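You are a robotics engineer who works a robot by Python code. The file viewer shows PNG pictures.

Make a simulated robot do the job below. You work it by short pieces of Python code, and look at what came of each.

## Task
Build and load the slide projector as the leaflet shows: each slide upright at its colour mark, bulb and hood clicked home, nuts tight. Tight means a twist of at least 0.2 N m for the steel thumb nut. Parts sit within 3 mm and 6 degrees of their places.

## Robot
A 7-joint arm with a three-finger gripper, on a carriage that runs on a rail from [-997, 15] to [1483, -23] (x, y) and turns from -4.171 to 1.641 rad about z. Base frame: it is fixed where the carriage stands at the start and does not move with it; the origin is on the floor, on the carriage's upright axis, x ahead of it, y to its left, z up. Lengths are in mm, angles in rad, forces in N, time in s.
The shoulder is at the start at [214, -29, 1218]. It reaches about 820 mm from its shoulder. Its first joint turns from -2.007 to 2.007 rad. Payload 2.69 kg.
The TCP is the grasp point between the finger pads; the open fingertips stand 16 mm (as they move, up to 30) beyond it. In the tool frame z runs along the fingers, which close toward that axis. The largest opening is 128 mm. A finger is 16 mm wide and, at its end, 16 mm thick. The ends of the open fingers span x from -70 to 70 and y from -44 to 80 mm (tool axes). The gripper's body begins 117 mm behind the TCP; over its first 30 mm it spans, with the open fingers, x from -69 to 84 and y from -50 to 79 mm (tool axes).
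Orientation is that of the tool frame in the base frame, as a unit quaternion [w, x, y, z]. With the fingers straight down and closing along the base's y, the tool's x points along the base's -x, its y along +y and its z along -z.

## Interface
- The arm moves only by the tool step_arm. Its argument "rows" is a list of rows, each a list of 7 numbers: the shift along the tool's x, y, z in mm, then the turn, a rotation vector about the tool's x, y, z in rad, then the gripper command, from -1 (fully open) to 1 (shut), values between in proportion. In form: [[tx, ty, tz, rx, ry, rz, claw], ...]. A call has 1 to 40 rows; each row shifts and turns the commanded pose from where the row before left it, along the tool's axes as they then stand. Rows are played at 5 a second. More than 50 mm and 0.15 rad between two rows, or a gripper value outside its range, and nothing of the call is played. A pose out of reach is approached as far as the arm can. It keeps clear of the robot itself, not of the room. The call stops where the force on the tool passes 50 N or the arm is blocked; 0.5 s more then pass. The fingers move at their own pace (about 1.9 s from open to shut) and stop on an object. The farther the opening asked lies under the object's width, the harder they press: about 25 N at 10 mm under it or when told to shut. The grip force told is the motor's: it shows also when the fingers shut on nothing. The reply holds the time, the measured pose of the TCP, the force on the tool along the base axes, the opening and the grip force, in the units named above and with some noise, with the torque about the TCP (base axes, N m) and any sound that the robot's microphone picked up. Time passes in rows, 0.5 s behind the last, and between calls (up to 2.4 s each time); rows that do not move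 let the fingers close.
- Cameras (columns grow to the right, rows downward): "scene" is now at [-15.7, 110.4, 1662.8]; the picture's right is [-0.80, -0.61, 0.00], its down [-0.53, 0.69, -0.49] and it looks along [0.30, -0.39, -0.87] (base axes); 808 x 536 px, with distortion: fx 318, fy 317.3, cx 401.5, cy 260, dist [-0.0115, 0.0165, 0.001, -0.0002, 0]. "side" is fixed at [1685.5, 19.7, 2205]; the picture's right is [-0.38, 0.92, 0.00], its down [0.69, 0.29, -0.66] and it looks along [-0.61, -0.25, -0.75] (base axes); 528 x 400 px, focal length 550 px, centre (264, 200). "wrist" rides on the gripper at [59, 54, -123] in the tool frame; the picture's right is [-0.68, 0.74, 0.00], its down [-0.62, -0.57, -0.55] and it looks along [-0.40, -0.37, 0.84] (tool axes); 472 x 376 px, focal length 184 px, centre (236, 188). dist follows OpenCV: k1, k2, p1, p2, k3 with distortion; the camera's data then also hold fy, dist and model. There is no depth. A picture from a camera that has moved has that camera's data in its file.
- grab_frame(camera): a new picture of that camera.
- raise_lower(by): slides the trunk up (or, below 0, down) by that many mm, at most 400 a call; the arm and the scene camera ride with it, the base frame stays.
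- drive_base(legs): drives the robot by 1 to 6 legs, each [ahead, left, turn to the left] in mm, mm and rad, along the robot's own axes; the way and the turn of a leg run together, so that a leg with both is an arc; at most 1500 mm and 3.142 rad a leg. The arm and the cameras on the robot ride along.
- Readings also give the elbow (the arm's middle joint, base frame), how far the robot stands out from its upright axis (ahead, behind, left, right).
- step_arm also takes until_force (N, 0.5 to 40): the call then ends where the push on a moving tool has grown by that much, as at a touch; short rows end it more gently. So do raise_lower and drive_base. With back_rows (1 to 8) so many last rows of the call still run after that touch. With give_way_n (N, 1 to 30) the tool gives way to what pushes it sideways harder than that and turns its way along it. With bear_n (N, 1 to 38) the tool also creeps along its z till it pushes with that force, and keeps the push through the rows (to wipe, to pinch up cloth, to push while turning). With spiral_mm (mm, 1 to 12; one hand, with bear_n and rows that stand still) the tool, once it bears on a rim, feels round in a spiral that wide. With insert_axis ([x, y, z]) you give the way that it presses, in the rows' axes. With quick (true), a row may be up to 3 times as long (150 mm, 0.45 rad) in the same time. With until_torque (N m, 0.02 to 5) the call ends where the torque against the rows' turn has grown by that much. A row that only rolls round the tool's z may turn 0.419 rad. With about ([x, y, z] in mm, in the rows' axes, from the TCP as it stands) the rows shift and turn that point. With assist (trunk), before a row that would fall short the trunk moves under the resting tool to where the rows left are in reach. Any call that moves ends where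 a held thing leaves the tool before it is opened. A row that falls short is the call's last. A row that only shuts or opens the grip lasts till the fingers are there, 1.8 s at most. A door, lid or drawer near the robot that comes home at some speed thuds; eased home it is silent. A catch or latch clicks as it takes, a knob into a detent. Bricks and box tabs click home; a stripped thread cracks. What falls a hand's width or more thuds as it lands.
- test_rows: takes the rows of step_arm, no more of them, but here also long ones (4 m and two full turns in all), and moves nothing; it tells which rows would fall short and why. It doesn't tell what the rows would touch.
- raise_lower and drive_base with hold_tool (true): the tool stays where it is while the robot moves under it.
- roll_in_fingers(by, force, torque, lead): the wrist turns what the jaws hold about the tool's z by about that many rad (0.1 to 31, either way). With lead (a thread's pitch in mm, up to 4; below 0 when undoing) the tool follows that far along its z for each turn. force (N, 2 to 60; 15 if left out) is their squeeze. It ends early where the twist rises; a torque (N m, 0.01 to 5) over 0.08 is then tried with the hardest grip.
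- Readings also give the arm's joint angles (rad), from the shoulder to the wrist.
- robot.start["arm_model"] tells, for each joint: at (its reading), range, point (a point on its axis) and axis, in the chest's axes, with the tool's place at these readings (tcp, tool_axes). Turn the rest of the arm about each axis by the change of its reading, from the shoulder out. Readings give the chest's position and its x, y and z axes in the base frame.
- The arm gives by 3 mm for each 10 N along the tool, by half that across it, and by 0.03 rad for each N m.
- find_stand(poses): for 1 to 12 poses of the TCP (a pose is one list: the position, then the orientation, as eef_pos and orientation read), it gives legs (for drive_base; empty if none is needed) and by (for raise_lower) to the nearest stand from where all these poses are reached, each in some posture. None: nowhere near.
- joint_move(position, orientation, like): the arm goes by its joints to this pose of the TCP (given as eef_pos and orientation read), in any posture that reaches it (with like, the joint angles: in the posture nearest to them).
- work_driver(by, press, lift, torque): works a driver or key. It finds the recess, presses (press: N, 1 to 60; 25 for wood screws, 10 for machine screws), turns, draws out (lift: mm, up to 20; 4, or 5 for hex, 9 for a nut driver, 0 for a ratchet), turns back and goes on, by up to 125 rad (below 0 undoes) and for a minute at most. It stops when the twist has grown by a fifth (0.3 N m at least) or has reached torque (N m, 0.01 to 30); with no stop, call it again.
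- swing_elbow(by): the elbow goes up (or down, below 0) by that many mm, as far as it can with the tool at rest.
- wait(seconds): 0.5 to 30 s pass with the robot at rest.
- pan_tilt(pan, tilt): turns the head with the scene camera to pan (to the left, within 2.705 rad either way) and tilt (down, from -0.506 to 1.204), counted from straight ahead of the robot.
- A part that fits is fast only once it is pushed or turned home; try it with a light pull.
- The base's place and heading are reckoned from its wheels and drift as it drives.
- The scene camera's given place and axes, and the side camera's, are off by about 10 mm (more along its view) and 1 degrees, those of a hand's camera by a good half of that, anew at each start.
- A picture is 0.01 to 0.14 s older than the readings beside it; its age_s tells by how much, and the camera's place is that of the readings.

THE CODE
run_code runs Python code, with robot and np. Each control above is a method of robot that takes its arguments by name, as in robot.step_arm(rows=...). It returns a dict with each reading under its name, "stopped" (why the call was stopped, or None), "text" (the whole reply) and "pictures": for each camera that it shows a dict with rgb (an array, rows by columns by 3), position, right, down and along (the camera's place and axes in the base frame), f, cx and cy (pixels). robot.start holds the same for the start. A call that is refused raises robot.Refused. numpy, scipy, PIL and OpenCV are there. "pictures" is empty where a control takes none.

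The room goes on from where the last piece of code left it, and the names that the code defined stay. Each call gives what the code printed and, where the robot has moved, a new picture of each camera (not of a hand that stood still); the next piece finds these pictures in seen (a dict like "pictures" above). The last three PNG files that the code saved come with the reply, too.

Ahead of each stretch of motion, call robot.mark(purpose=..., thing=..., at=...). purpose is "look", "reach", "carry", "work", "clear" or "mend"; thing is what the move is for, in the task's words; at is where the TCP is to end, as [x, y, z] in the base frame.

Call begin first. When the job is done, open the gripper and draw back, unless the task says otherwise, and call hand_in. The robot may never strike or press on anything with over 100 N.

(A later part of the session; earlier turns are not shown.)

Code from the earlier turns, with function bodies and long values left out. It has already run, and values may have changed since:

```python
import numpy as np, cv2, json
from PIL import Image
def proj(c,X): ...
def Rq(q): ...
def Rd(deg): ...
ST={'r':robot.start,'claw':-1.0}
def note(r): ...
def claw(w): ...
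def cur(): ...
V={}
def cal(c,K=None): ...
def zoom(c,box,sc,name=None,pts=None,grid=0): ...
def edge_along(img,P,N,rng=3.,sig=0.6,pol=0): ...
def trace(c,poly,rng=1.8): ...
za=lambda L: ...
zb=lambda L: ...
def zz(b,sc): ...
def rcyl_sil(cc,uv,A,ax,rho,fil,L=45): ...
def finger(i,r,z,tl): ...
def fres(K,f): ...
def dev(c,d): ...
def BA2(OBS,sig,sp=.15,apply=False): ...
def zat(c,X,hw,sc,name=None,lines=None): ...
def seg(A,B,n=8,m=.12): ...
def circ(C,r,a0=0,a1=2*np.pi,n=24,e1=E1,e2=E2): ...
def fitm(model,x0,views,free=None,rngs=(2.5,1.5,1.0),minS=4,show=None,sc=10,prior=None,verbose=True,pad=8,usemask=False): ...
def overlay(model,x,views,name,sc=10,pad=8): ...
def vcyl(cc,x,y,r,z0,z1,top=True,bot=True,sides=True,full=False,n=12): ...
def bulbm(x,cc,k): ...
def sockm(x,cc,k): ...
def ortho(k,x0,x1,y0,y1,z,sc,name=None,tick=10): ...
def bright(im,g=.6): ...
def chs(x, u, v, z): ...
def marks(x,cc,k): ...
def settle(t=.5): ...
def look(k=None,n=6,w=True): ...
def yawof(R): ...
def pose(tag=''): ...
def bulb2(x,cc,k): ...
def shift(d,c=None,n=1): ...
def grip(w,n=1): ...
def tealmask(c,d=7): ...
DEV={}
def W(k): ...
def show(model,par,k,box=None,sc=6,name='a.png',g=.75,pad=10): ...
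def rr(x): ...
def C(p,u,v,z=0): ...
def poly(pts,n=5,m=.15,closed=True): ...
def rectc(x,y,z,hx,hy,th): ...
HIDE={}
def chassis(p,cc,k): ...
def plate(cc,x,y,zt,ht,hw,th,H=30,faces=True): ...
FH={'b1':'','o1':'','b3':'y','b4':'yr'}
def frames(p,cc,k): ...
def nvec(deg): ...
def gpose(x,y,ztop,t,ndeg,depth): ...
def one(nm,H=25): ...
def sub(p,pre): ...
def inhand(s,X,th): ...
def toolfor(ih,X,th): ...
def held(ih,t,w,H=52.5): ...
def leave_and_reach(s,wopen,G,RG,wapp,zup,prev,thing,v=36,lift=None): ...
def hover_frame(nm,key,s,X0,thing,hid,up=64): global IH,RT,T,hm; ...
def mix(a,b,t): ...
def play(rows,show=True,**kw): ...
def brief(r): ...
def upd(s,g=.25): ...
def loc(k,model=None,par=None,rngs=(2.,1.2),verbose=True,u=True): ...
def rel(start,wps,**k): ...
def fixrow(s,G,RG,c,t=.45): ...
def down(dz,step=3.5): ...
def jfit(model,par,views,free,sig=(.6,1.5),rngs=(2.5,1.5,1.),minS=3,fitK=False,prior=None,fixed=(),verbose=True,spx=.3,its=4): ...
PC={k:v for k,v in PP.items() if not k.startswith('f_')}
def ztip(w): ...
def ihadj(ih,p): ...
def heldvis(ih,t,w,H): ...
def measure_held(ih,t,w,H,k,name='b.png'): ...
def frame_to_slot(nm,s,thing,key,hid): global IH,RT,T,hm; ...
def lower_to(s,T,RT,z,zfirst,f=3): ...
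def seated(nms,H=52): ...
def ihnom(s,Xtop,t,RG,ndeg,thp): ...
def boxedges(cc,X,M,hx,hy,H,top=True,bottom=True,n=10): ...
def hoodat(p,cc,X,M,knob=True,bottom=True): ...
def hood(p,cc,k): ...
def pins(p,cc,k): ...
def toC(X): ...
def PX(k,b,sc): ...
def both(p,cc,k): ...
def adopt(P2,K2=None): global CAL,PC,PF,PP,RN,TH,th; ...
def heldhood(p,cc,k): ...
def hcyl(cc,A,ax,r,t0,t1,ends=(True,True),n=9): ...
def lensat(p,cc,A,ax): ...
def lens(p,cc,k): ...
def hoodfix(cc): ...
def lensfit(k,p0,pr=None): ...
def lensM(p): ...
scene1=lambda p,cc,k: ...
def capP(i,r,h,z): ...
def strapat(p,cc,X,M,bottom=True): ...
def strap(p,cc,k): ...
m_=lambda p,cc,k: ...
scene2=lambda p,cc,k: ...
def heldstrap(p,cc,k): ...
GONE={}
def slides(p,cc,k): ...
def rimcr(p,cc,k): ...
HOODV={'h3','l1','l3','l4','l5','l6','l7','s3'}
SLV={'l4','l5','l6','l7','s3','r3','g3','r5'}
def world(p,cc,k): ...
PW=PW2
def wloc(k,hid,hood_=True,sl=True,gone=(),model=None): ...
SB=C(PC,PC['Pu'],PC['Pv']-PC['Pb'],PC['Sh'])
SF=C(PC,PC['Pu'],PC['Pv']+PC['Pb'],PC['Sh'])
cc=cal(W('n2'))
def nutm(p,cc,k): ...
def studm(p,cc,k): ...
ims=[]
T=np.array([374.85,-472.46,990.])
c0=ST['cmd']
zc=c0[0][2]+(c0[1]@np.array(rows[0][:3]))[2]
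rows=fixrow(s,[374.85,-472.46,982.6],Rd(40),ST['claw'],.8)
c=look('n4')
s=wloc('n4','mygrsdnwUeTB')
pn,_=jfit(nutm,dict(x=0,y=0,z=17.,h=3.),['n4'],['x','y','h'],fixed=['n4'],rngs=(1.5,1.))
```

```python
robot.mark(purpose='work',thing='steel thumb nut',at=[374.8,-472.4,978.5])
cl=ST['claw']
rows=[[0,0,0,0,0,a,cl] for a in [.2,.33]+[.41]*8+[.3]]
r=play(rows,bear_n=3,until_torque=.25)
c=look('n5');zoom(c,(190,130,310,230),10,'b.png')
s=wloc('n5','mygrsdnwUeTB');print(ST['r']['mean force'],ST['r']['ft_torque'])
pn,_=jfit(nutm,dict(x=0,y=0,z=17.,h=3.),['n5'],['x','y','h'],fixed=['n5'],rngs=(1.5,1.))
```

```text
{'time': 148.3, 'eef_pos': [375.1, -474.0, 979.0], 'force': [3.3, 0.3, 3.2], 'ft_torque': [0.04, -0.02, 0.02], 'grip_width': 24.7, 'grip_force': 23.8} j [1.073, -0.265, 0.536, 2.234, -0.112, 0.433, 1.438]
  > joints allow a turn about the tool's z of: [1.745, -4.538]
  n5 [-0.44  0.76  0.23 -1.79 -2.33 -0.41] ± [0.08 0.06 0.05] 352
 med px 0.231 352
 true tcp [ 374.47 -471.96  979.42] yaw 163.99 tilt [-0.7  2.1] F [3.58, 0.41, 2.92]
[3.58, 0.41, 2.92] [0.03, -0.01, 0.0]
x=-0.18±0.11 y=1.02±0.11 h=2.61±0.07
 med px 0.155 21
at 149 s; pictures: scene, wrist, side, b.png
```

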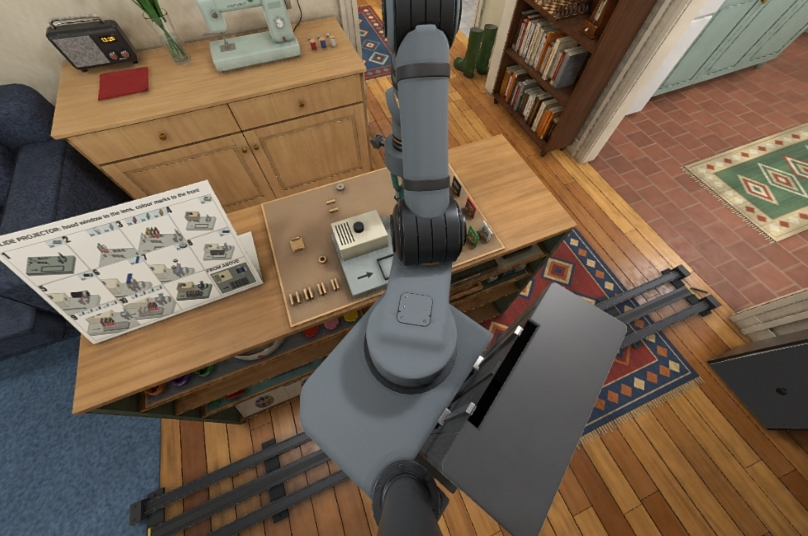

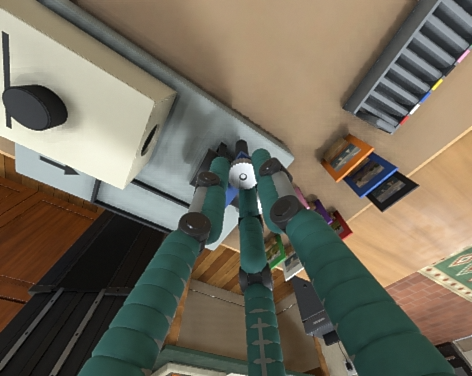

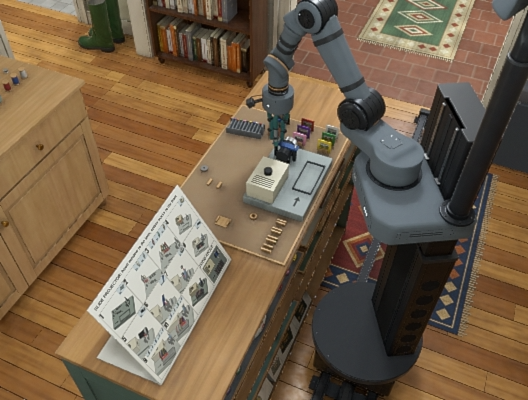

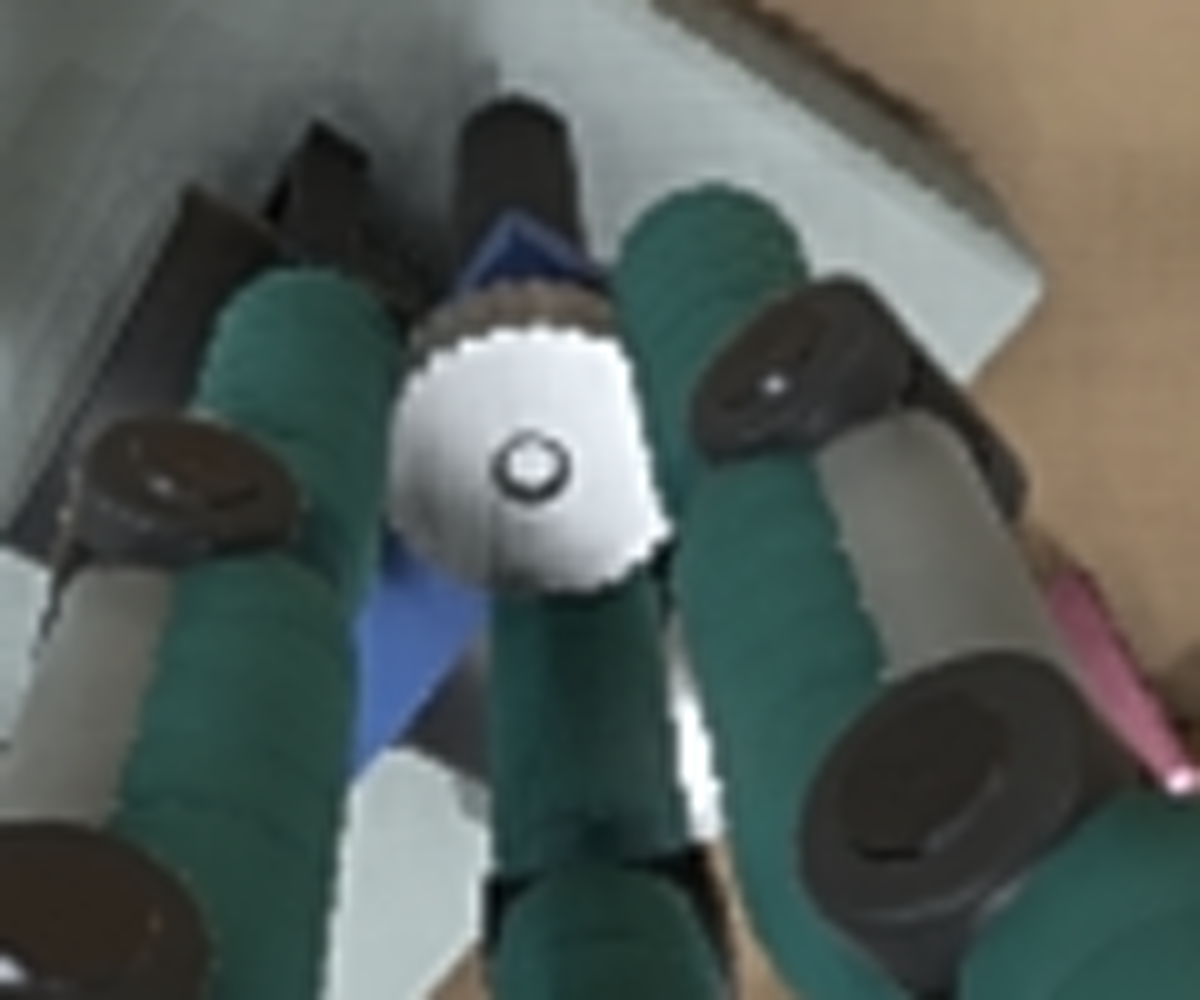

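```python
robot.mark(purpose='work',thing='steel thumb nut',at=[374.8,-472.4,977])
r=note(robot.roll_in_fingers(by=31,force=15,torque=0.32,lead=0.8));ST['cmd']=None
brief(r);ST['claw']=claw(r['grip_width'])
c=look('n6');zoom(c,(190,130,310,230),10,'b.png')
s=wloc('n6','mygrsdnwUeTB');print(ST['r']['mean force'],ST['r']['ft_torque'])
```

```text
{'time': 211.2, 'eef_pos': [375.6, -472.9, 977.3], 'force': [0.6, -0.6, 0.1], 'ft_torque': [-0.02, 0.03, -0.02], 'grip_width': 37.3, 'grip_force': 0.2} j [0.614, 0.422, 0.552, 2.213, -0.145, 0.435, 0.654]
  > mean force: [-0.08, 0.19, -0.02]
  > fingers rolled: 14.923
  > strokes: 7
  > stopped: it turns too hard, or the strokes slip, at about 0.30 N m
  n6 [ 0.43  0.47  0.84 -3.    2.26  1.17] ± [0.08 0.11 0.19] 212
 med px 0.236 212
 true tcp [ 378.29 -472.88  977.5 ] yaw -162.32 tilt [-14.3   5. ] F [-0.04, -0.53, -0.01]
[-0.04, -0.53, -0.01] [0.0, 0.01, 0.02]
at 212 s; pictures: scene, wrist, side, b.png
```

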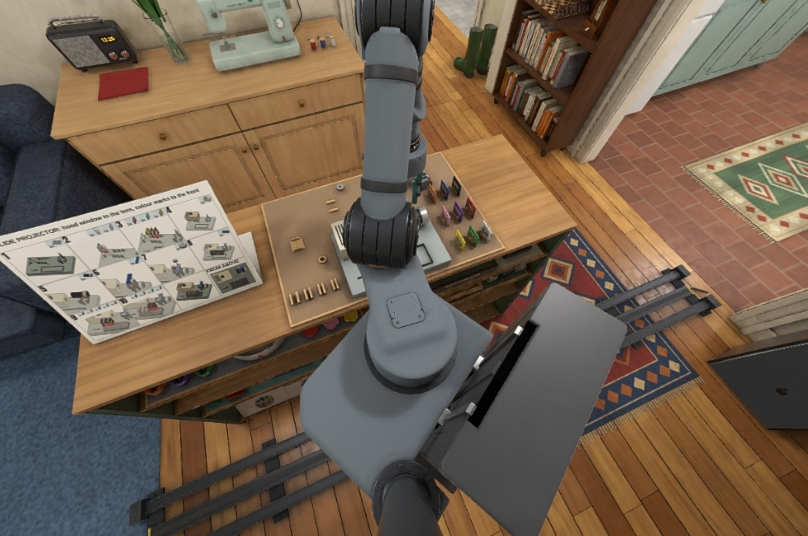

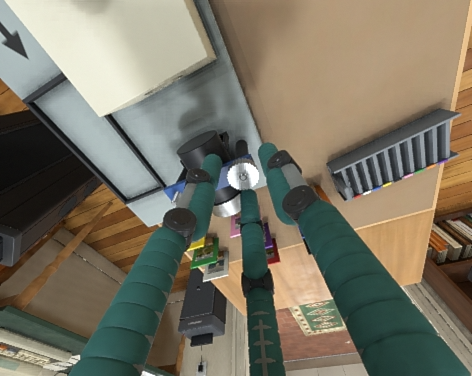

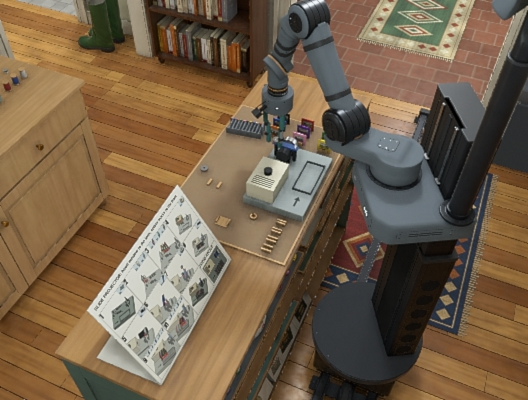

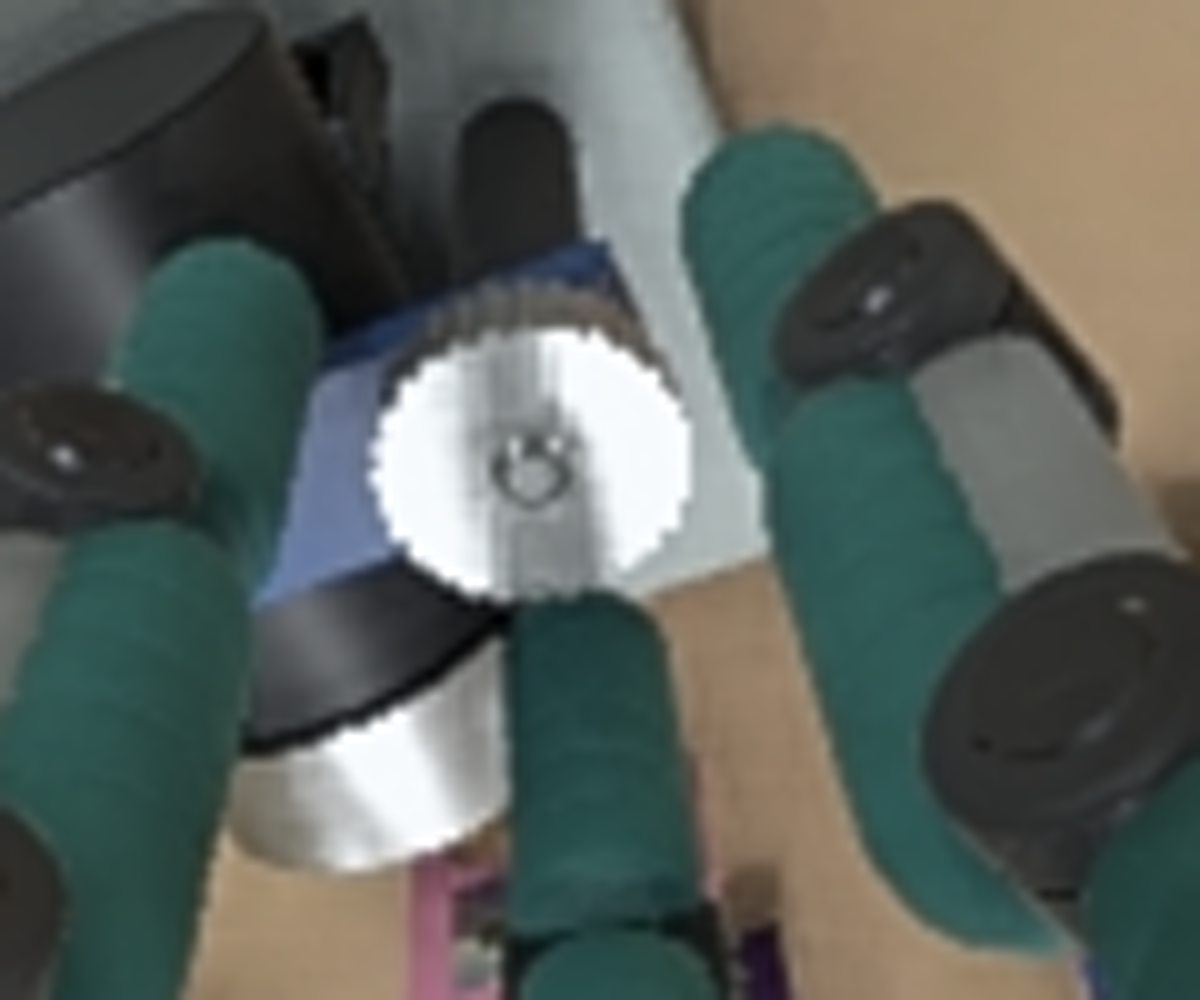

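```python
c=V['n6'];print(c['tp'],c['tR'][:2,2]*1000,ST['r']['eef_pos'],Rq(ST['r']['orientation'])[:2,2]*1000)
for i in range(4):
    p,R=cur();print(p,R[:2,2]*1000,yawof(R))
DEV.pop('n6')
jfit(world,PW,['n6'],[],sig=(2,8),rngs=(4,3,2,1.2));c=W('n6');print(c['tp'],c['tR'][:2,2]*1000,yawof(c['tR']))
show(world,PW,'n6',(0,0,472,376),4,'a.png');
```

```text
[ 377.86 -473.36  976.66] [-12.08   7.98] [375.6, -472.9, 977.3] [-11.11   6.36]
[ 377.86 -473.36  976.66] [-12.08   7.98] -162.3863153746452
[ 377.86 -473.36  976.66] [-12.08   7.98] -162.3863153746452
[ 377.86 -473.36  976.66] [-12.08   7.98] -162.3863153746452
[ 377.86 -473.36  976.66] [-12.08   7.98] -162.3863153746452
  n6 [ 0.36  0.85  2.41 -9.71  5.86 -0.07] ± [0.09 0.09 0.19] 226
 med px 0.308 226
[ 378.22 -472.51  979.07] [-17.93  -1.73] -162.39624996185594
at 212 s; pictures: a.png
```

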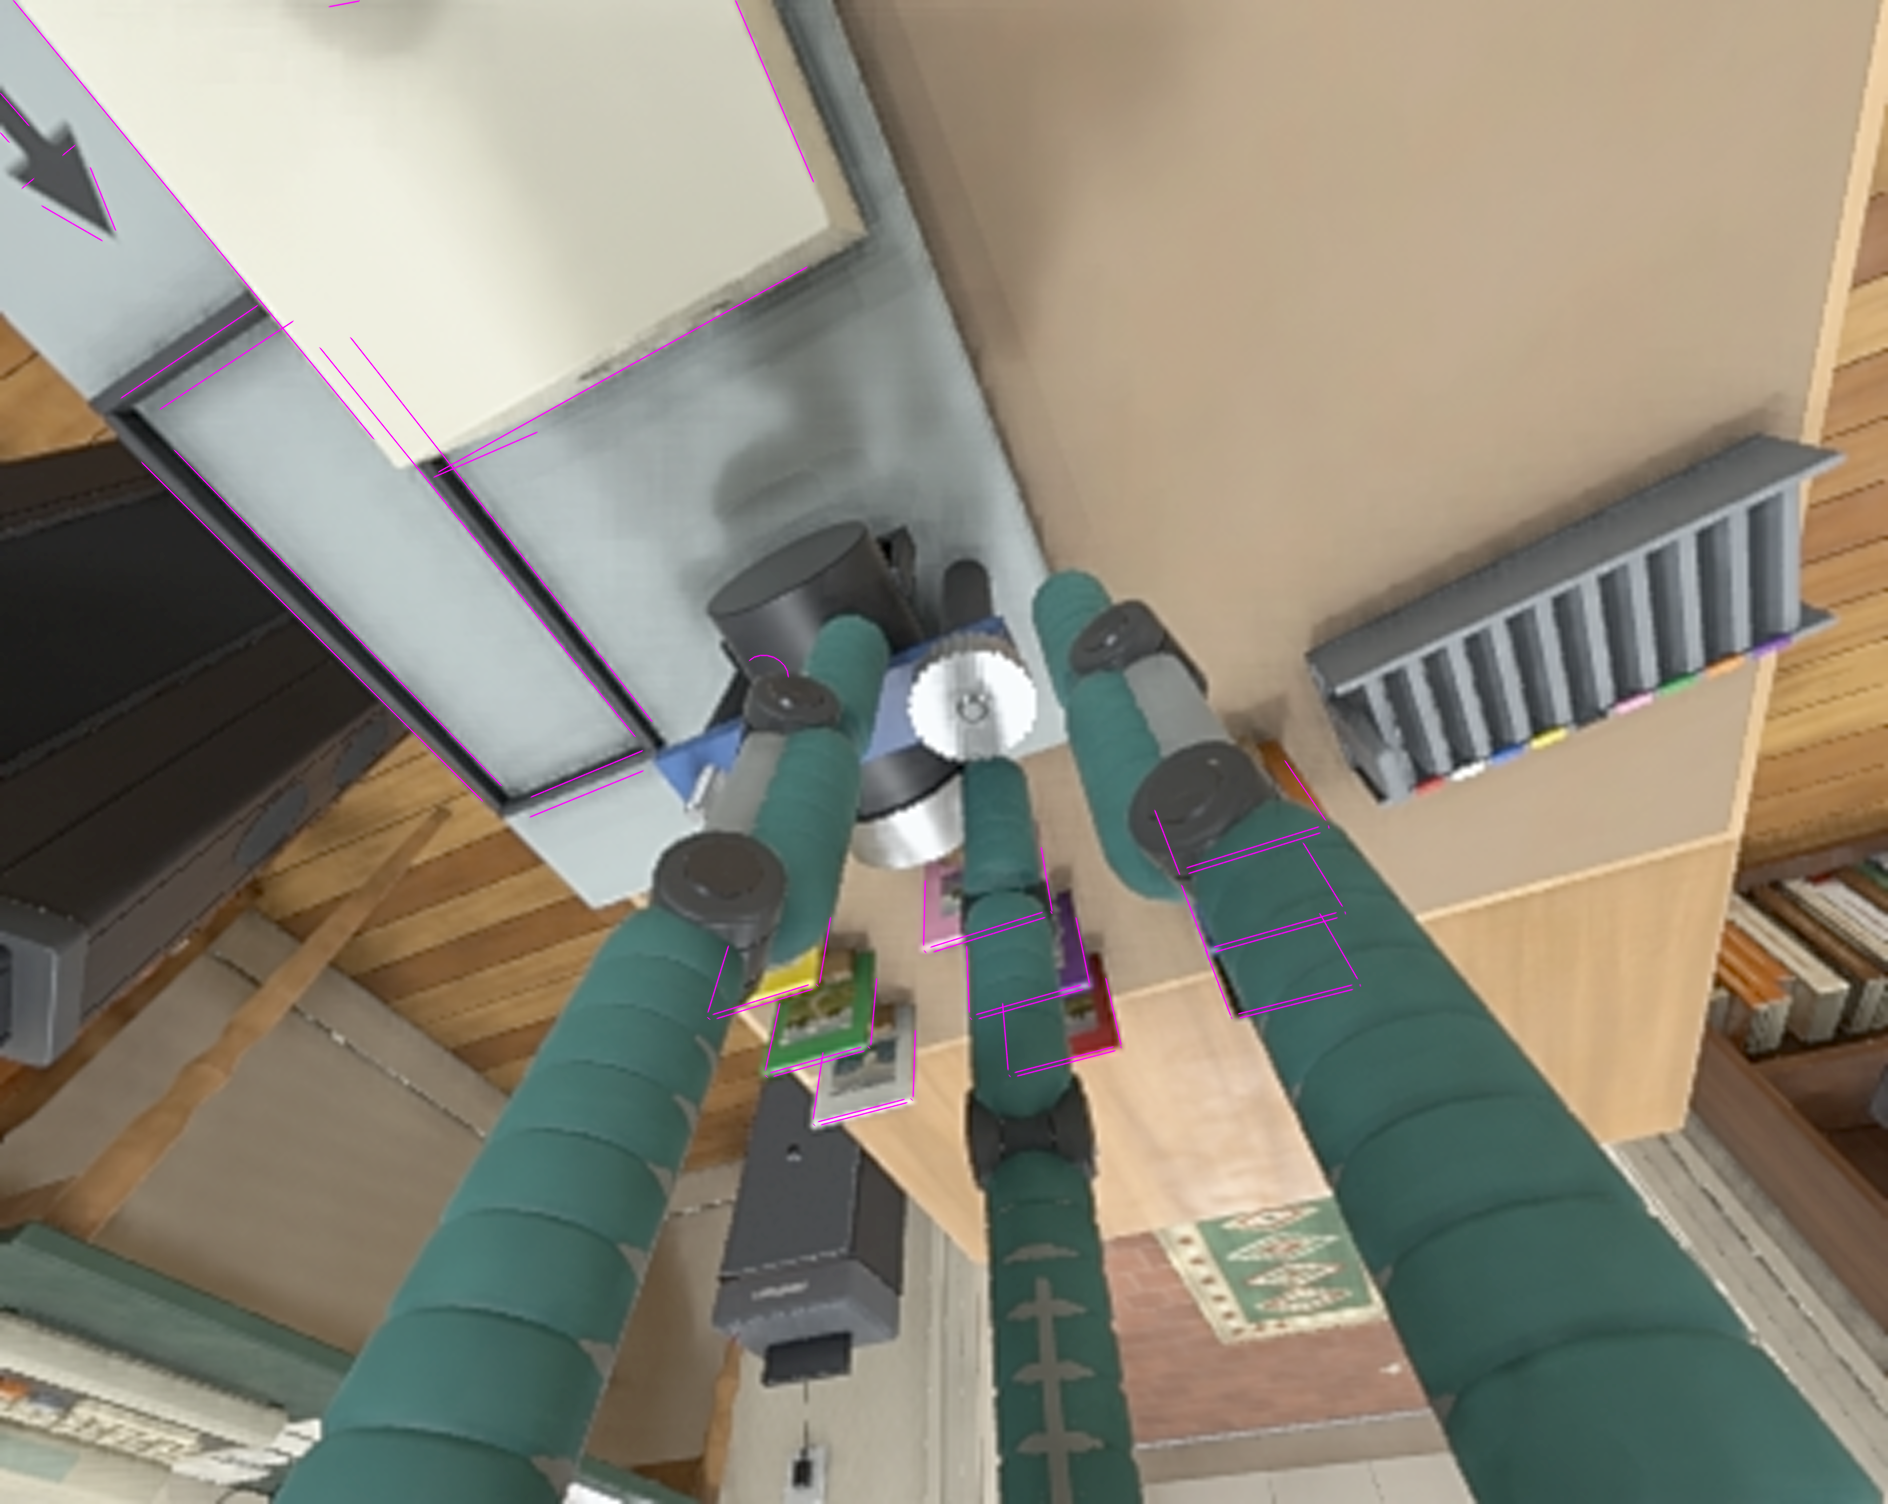

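```python
DEV.pop('n6');HIDE['n6']='mygrsdnwUeTBFP'
p2=dict(PW);p2['X']+=3
p2,_=jfit(world,p2,['n6'],['X','Y','th'],sig=(.6,1.5),rngs=(3,2,1.2,1));c=W('n6');print(c['tp'],c['tR'][:2,2]*1000,yawof(c['tR']))
print(PW['X'],PW['Y'],PW['th'])
print(C(p2,PC['Pu'],PC['Pv']-PC['Pb'],73))
show(world,p2,'n6',(0,0,472,376),4,'a.png');
```

```text
X=549.66±0.20 Y=-441.06±0.37 th=-19.21±1.20
  n6 [-2.96  1.29  0.68 -3.82  0.34 -0.64] ± [0.22 0.2  0.15] 259
 med px 0.176 259
[ 374.9  -472.07  977.34] [-12.41   4.17] -162.42499100743981
549.6394421950332 -441.0815355175427 -16.601720510219327
[ 374.64 -472.    961.85]
at 212 s; pictures: a.png
```

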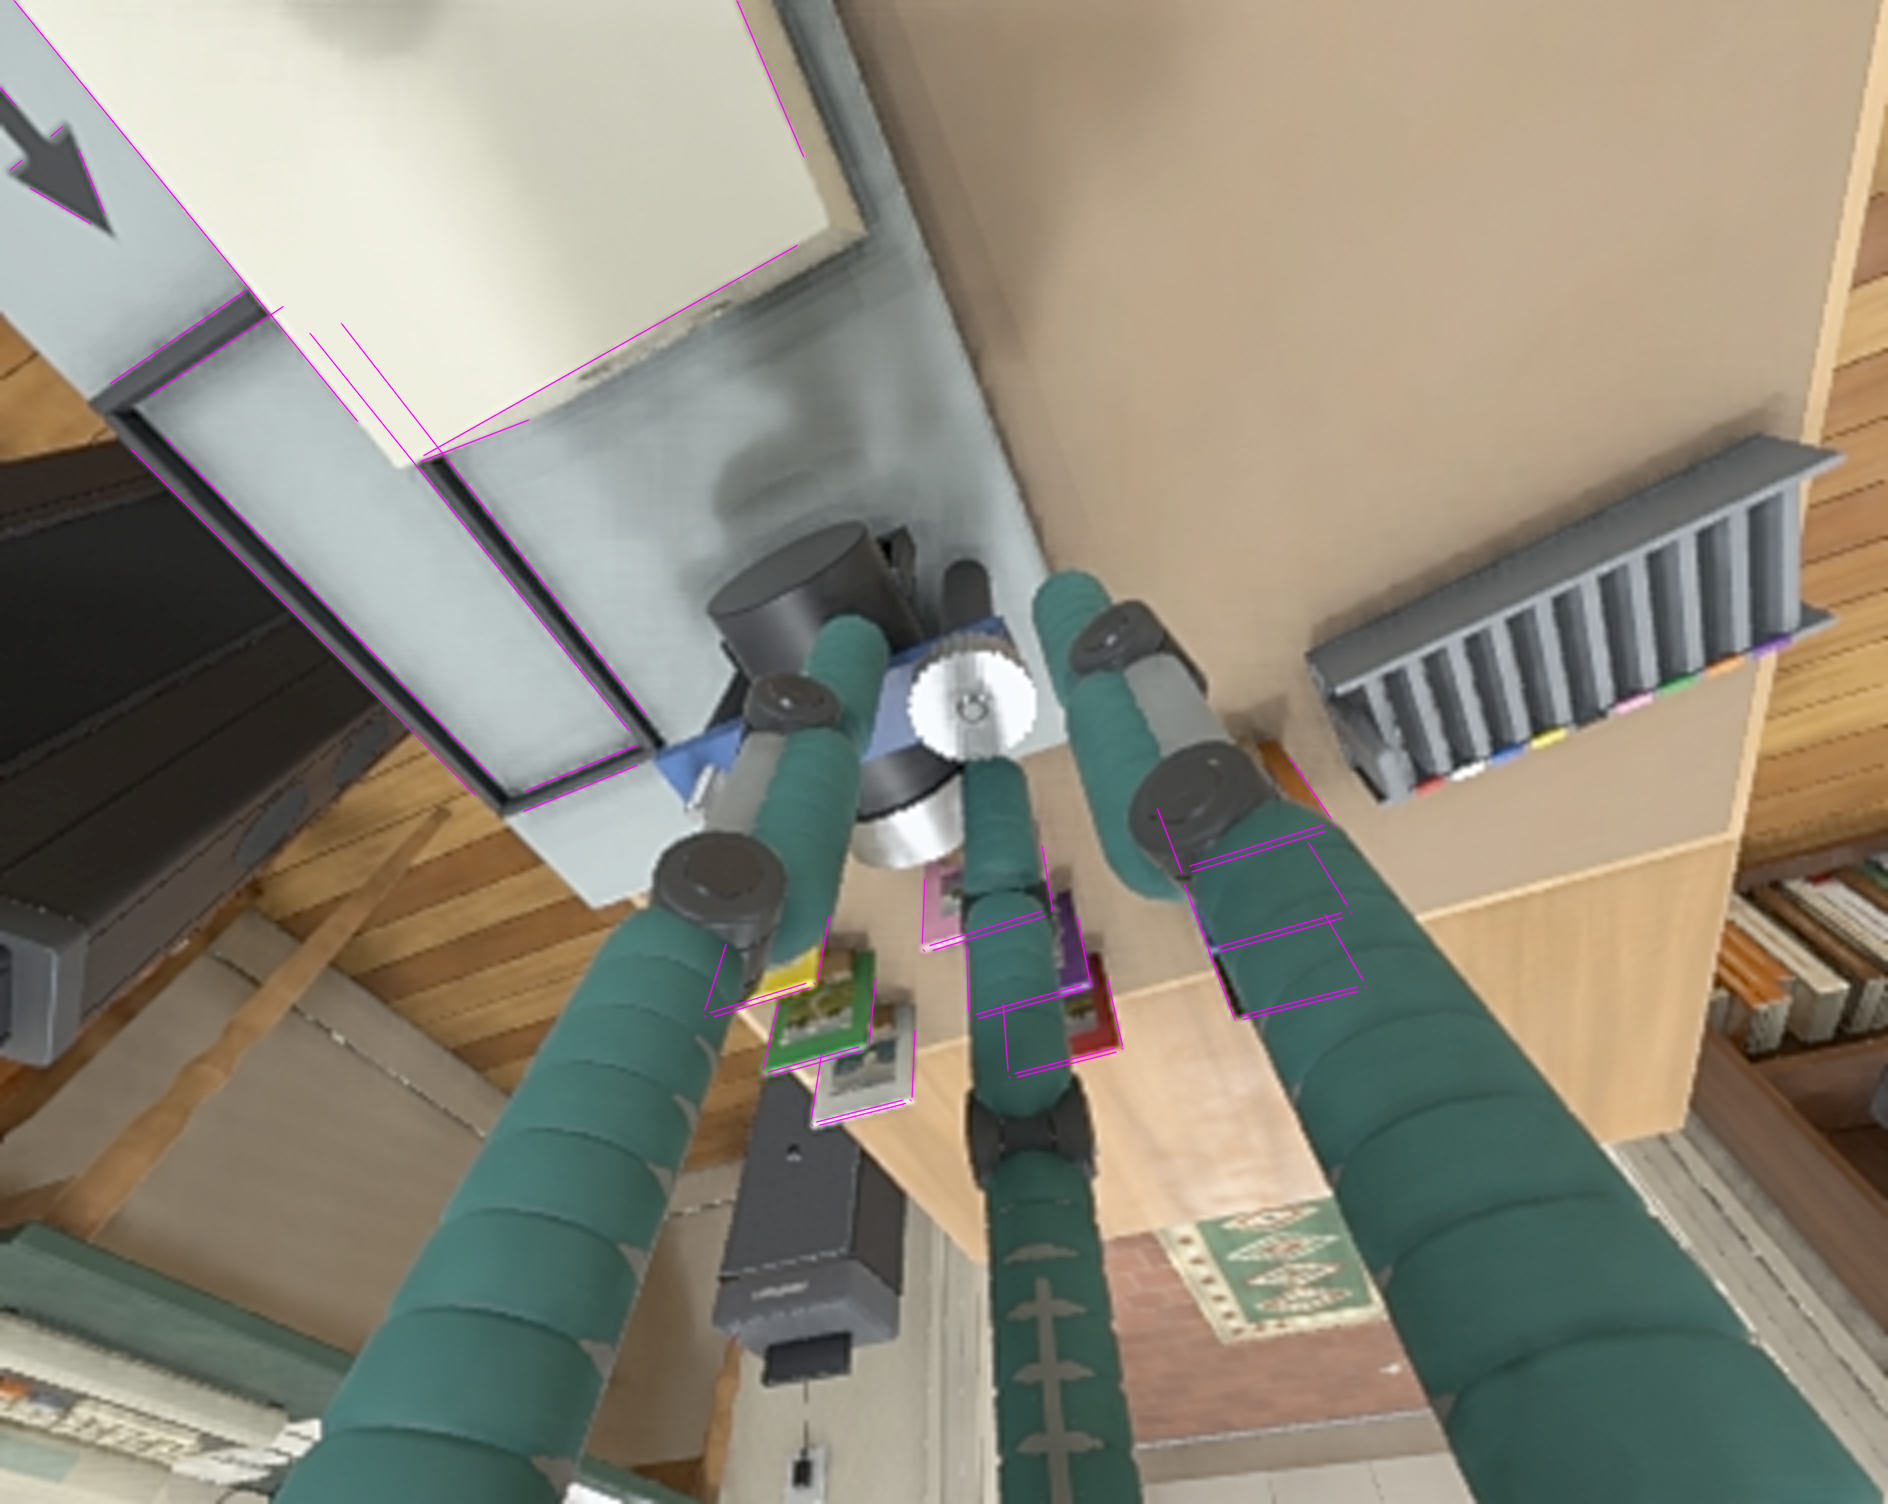

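```python
def score(model,par,k,rng=1.5):
    cc=cal(W(k));cs=model(par,cc,k);Pp=[proj(cc,c) for c in cs];T=np.vstack([np.gradient(q,axis=0) for q in Pp]);Pp=np.vstack(Pp)
    N=np.c_[T[:,1],-T[:,0]];N/=np.linalg.norm(N,axis=1)[:,None]+1e-9;h,w=V[k]['rgb'].shape[:2]
    ins=(Pp[:,0]>2)&(Pp[:,0]<w-3)&(Pp[:,1]>2)&(Pp[:,1]<h-3)&((np.vstack(cs)-cc['position'])@cc['along']>20)
    o,s_=edge_along(V[k]['rgb'],np.where(ins[:,None],Pp,10),np.nan_to_num(N),rng)
    qi=np.clip(np.round(Pp).astype(int),0,[w-1,h-1]);ok=ins&(s_>3)&~tealmask(V[k])[qi[:,1],qi[:,0]]
    return float((np.minimum(s_/15,1)*np.exp(-(o/.35)**2))[ok].sum())
def rloc(k,model=None,par=None,u=True,d=2.2):
    model=model or world;par=par or PW;best=[]
    for d0 in [(0,0),(d,0),(-d,0),(0,d),(0,-d)]:
        DEV[k]=np.r_[d0,0,0,0,0].astype(float)
        jfit(model,par,[k],[],sig=(1.2,2.),rngs=(2.,1.2),verbose=False,its=3)
        best.append((score(model,par,k),DEV[k].copy()))
    print(' scores',[round(b[0]) for b in best]);DEV[k]=max(best,key=lambda b:b[0])[1]
    jfit(model,par,[k],[],sig=(1.2,2.),rngs=(1.,));c=W(k);s=(c['tp'],c['tR'])
    print(' true tcp',c['tp'],'yaw %.2f'%yawof(c['tR']),'tilt',(c['tR'][:2,2]*1000).round(1),'F',ST['r'].get('mean force'))
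    if u: upd(s)
    return s
def wloc(k,hid,hood_=True,sl=True,gone=(),model=None,u=True):
    HIDE[k]=hid;FH[k]='gmry';GONE[k]=gone
    if hood_:HOODV.add(k)
    if sl:SLV.add(k)
    return rloc(k,model or world,PW,u)
ST['cmd']=None
s=wloc('n6','mygrsdnwUeTBFP')
def nutw(p,cc,k): return vcyl(cc,p['x'],p['y'],p['r'],p['z0'],p['z'],full=True,sides=False)
q,_=jfit(nutw,dict(x=374.7,y=-472.48,r=12.8,z0=946.3,z=959.8),['n6'],['r','z0','z'],fixed=['n6'],rngs=(1.5,1))
a=show(nutw,q,'n6',(220,150,266,196),16,None)
q1,_=jfit(nutw,dict(x=525.59,y=-618.86,r=12.8,z0=858.6,z=871.8),['n1'],['r','z0','z'],fixed=['n1'],rngs=(1.5,1))
b=show(nutw,q1,'n1',(220,150,266,196),16,None);Image.fromarray(np.hstack([a,b])).save('a.png')
```

```text
scores [104, 96, 165, 103, 88]
  n6 [-3.05  1.37  0.7  -5.29  0.91 -0.42] ± [0.08 0.08 0.12] 255
 med px 0.164 255
 true tcp [ 374.81 -471.99  977.36] yaw -162.41 tilt [-13.    2.7] F [-0.04, -0.53, -0.01]
r=12.98±0.08 z0=947.52±0.56 z=961.06±0.22
 med px 0.291 24
r=12.99±0.07 z0=860.74±1.62 z=871.82±0.18
 med px 0.126 22
at 212 s; pictures: a.png
```

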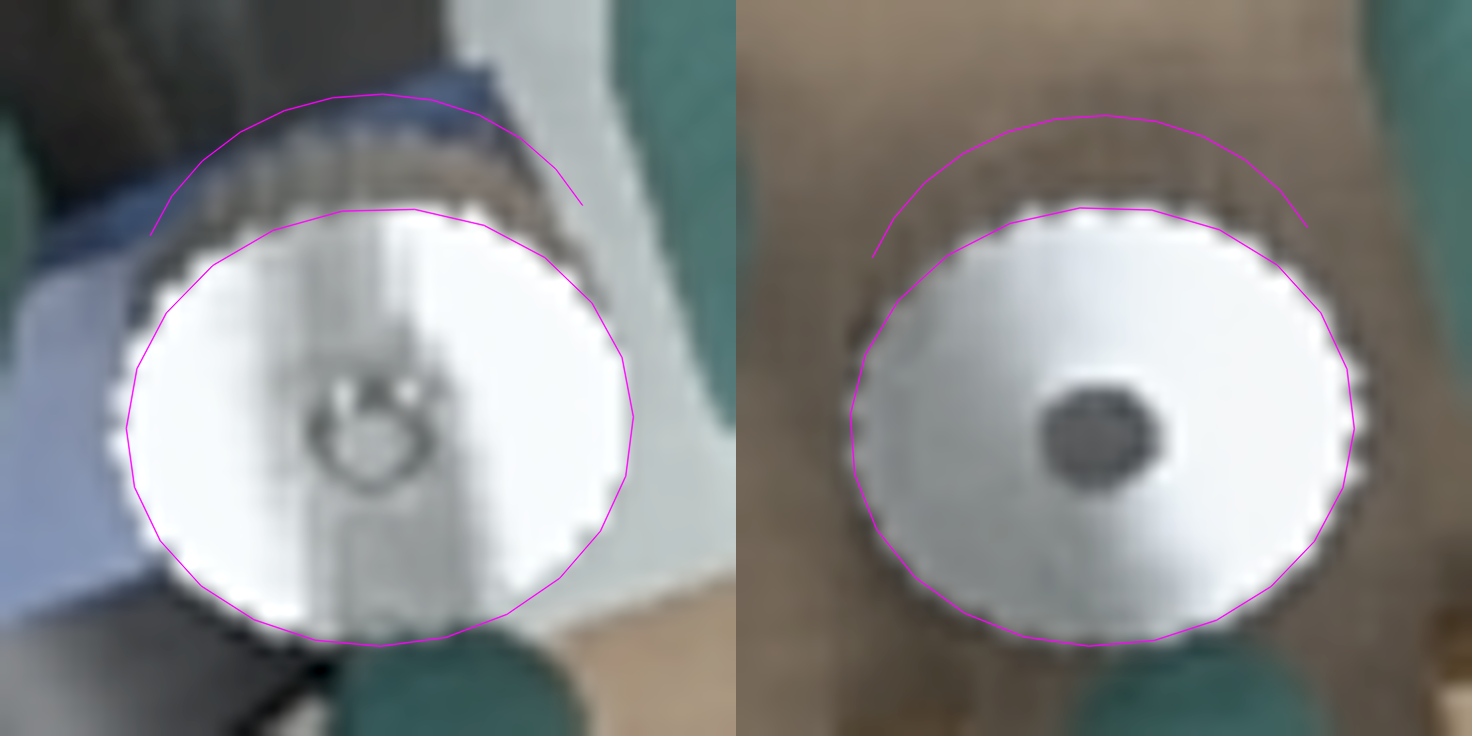

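```python
N2=np.array([PC['nx2'],PC['ny2']])
robot.mark(purpose='clear',thing='steel thumb nut',at=[374.8,-472,1008])
rows=rel(s,[([374.8,-472.3,1012],Rd(-162),claw(40)),([430,-560,1005],Rd(-143),None),([*N2,950],Rd(-120),None),([*N2,912],Rd(-120),None)],v=36,blend=25)
print(len(rows),robot.test_rows(rows=rows)['text'][:200])
robot.mark(purpose='reach',thing='second steel thumb nut',at=[*N2,912])
r=play(rows)
c=look('k1');zoom(c,(0,0,472,376),3,'a.png')
```

```text
12 every row is in reach
{'time': 214.5, 'eef_pos': [516.9, -678.9, 912.9], 'force': [-0.5, -0.8, -0.2], 'ft_torque': [-0.03, -0.03, -0.05], 'grip_width': 39.1, 'grip_force': 0.0} j [0.513, 0.054, 1.115, 1.232, -0.243, 0.935, 0.208]
  > joints allow a turn about the tool's z of: [2.967, -3.316]
at 215 s; pictures: scene, wrist, side, a.png
```

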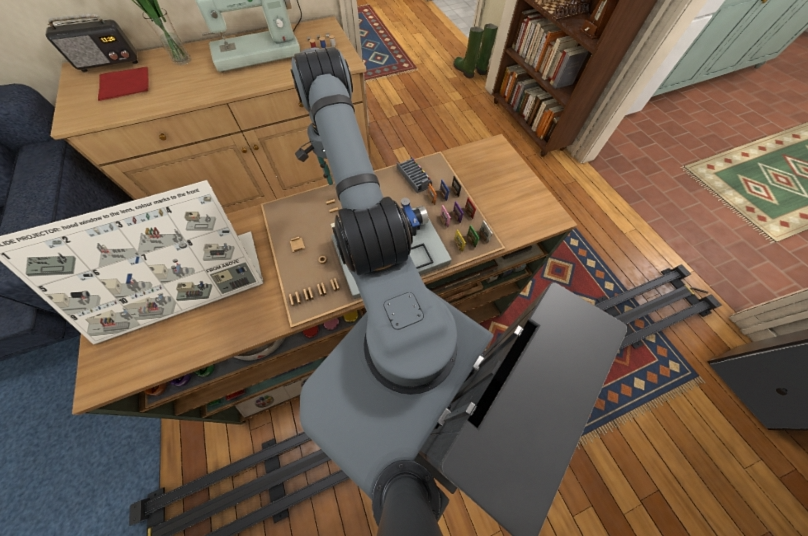

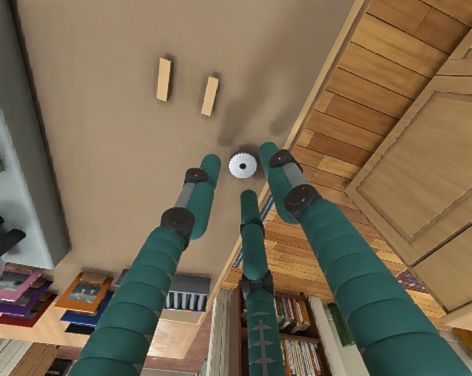

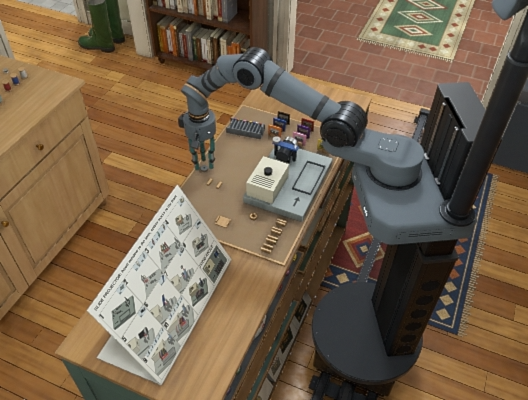

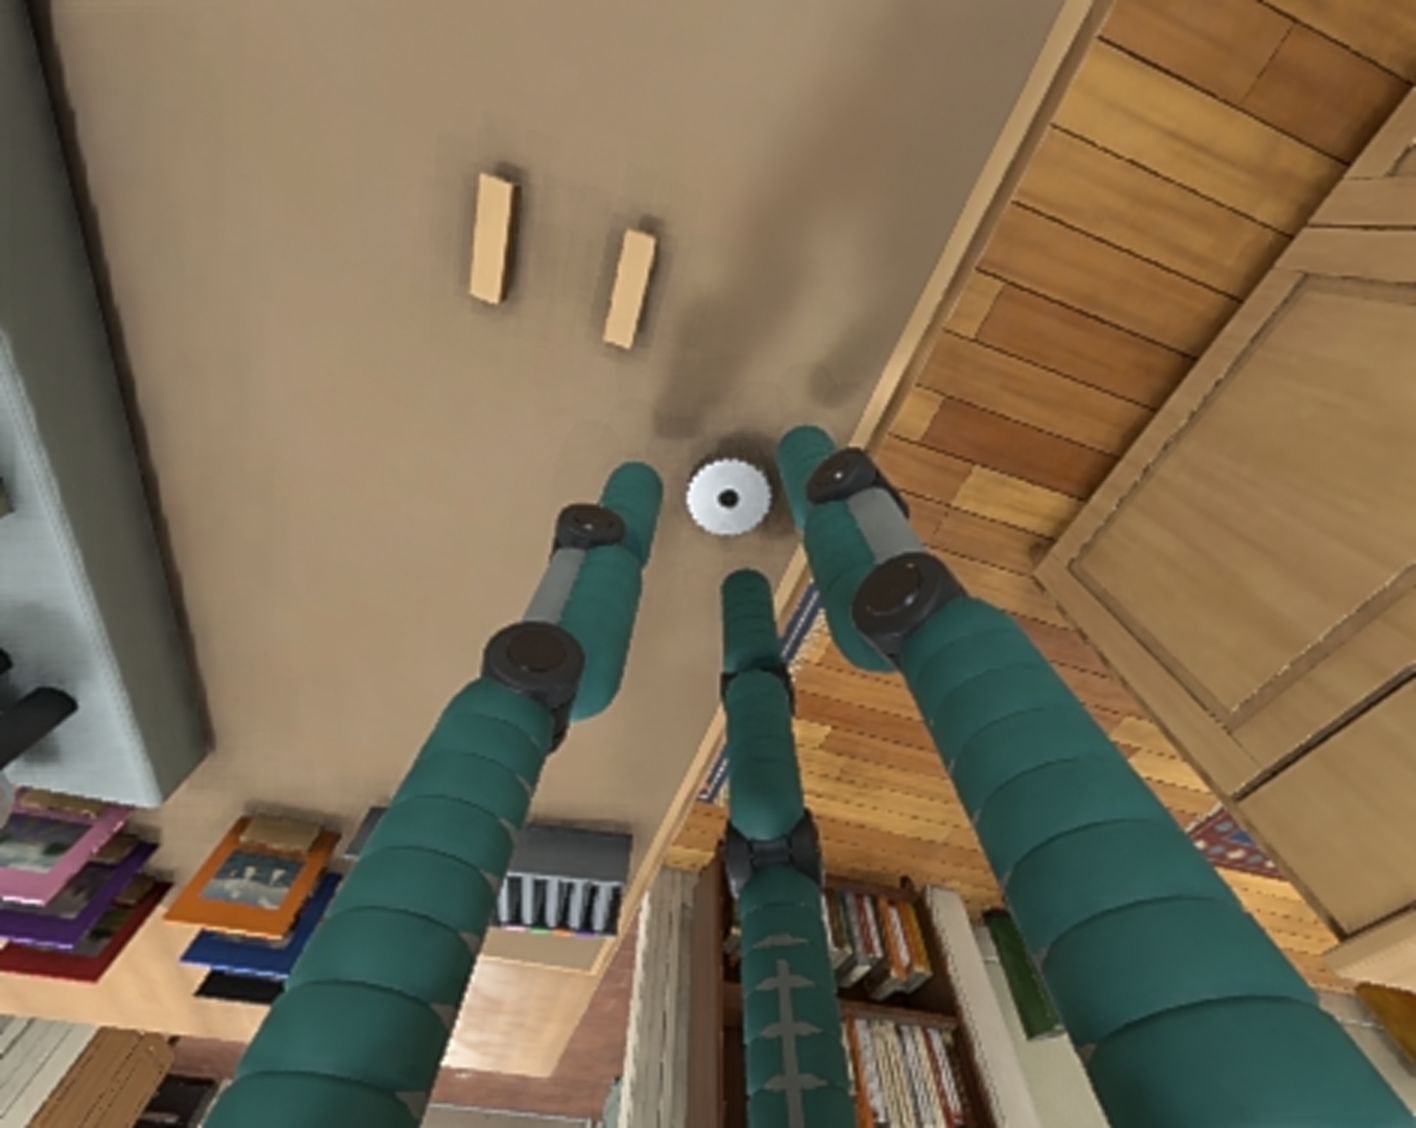

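```python
s=wloc('k1','mygrswRPUae',hood_=False,sl=True)
q1,_=jfit(lambda p,cc,k:[circ([p['x'],p['y'],871.8],p['r']),circ([p['x'],p['y'],871.8],3.2,n=12)],dict(x=N2[0],y=N2[1],r=12.9),['k1'],['x','y','r'],fixed=['k1'],rngs=(1.5,1))
show(world,PW,'k1',(0,0,472,376),3,'a.png');
```

```text
scores [85, 53, 88, 69, 63]
  k1 [-1.    0.09  0.89  0.03 -0.18  1.03] ± [0.07 0.08 0.2 ] 175
 med px 0.252 175
 true tcp [ 516.6  -679.17  911.91] yaw -119.97 tilt [3.5 5.4] F [0.14, -0.16, 0.08]
 true-cmd [ 1.05  0.67 -0.09] [ 5.4 -3.5  0.5]
x=515.55±0.08 y=-679.79±0.08 r=12.94±0.07
 med px 0.117 36
at 215 s; pictures: a.png
```

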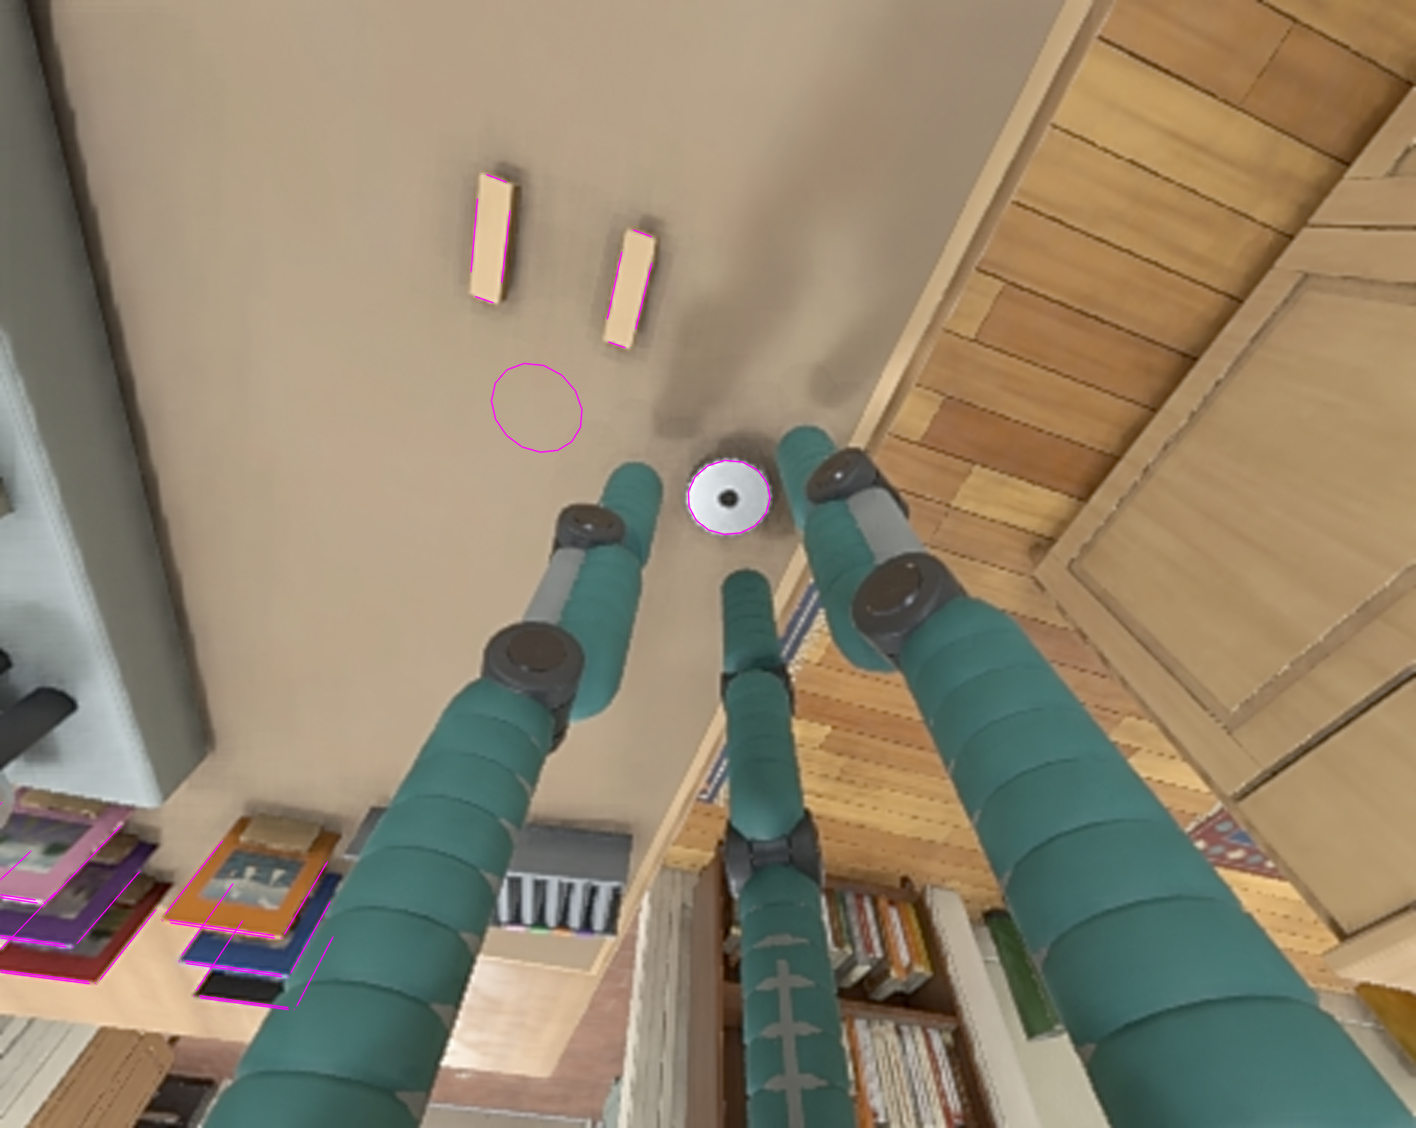

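```python
robot.mark(purpose='reach',thing='second steel thumb nut',at=[*N2,889.3])
rows=fixrow(s,[*N2,903],Rd(-120),claw(38),.8)
rows+=[[0,0,8.5,0,0,0,claw(36)],[0,0,4,0,0,0,claw(35)],[0,0,1.2,0,0,0,claw(34)]]
r=play(rows+grip(28)+grip(14,2))
if 20<r['grip_width']<28 and not r['stopped']:
    robot.mark(purpose='carry',thing='second steel thumb nut',at=[SF[0],SF[1],1000])
    ST['cmd']=(np.array([*N2,889.3]),Rd(-120))
    rows=rel(s,[([*N2,935],Rd(-112),None),([440,-560,1018],Rd(-65),None),([SF[0],SF[1],1018],Rd(-22),None),([SF[0],SF[1],1000],Rd(-20),None)],v=36,blend=30)
    print(len(rows),robot.test_rows(rows=rows)['text'][:200])
    r=play(rows)
    c=look('k2');zoom(c,(0,0,472,376),3,'a.png');zoom(c,(190,130,310,230),10,'b.png')
    s=wloc('k2','mygrsdnwUeTBF')
    pn,_=jfit(nutm,dict(x=0,y=0,z=17.5,h=3.),['k2'],['x','y','h'],fixed=['k2'],rngs=(1.5,1.))
```

```text
{'time': 217.1, 'eef_pos': [515.5, -680.2, 890.2], 'force': [-0.5, 0.4, 0.6], 'ft_torque': [0.03, -0.01, -0.03], 'grip_width': 24.9, 'grip_force': 24.9} j [0.511, 0.061, 1.169, 1.215, -0.23, 0.88, 0.225]
  > mean force: [-0.13, -0.02, 0.1]
  > joints allow a turn about the tool's z of: [2.967, -3.316]
17 every row is in reach
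{'time': 221.0, 'eef_pos': [375.7, -406.8, 999.6], 'force': [-0.1, 0.0, 0.0], 'ft_torque': [-0.02, -0.02, 0.02], 'grip_width': 24.2, 'grip_force': 25.3} j [1.058, -0.155, 0.344, 2.512, -0.093, 0.33, -1.695]
  > joints allow a turn about the tool's z of: [5.236, -1.396]
 scores [366, 144, 366, 189, 366]
  k2 [-0.41 -0.9   0.61  0.03  0.11 -0.11] ± [0.07 0.07 0.04] 472
 med px 0.138 472
 true tcp [ 374.64 -405.65  999.91] yaw -19.97 tilt [-2.  -0.9] F [0.03, -0.09, -0.28]
 true-cmd [-1.2  -1.36 -0.09] [-0.9  2.   0.6]
x=-0.04±0.08 y=-0.03±0.08 h=3.23±0.06
 med px 0.06 24
at 221 s; pictures: scene, wrist, side, a.png, b.png
```

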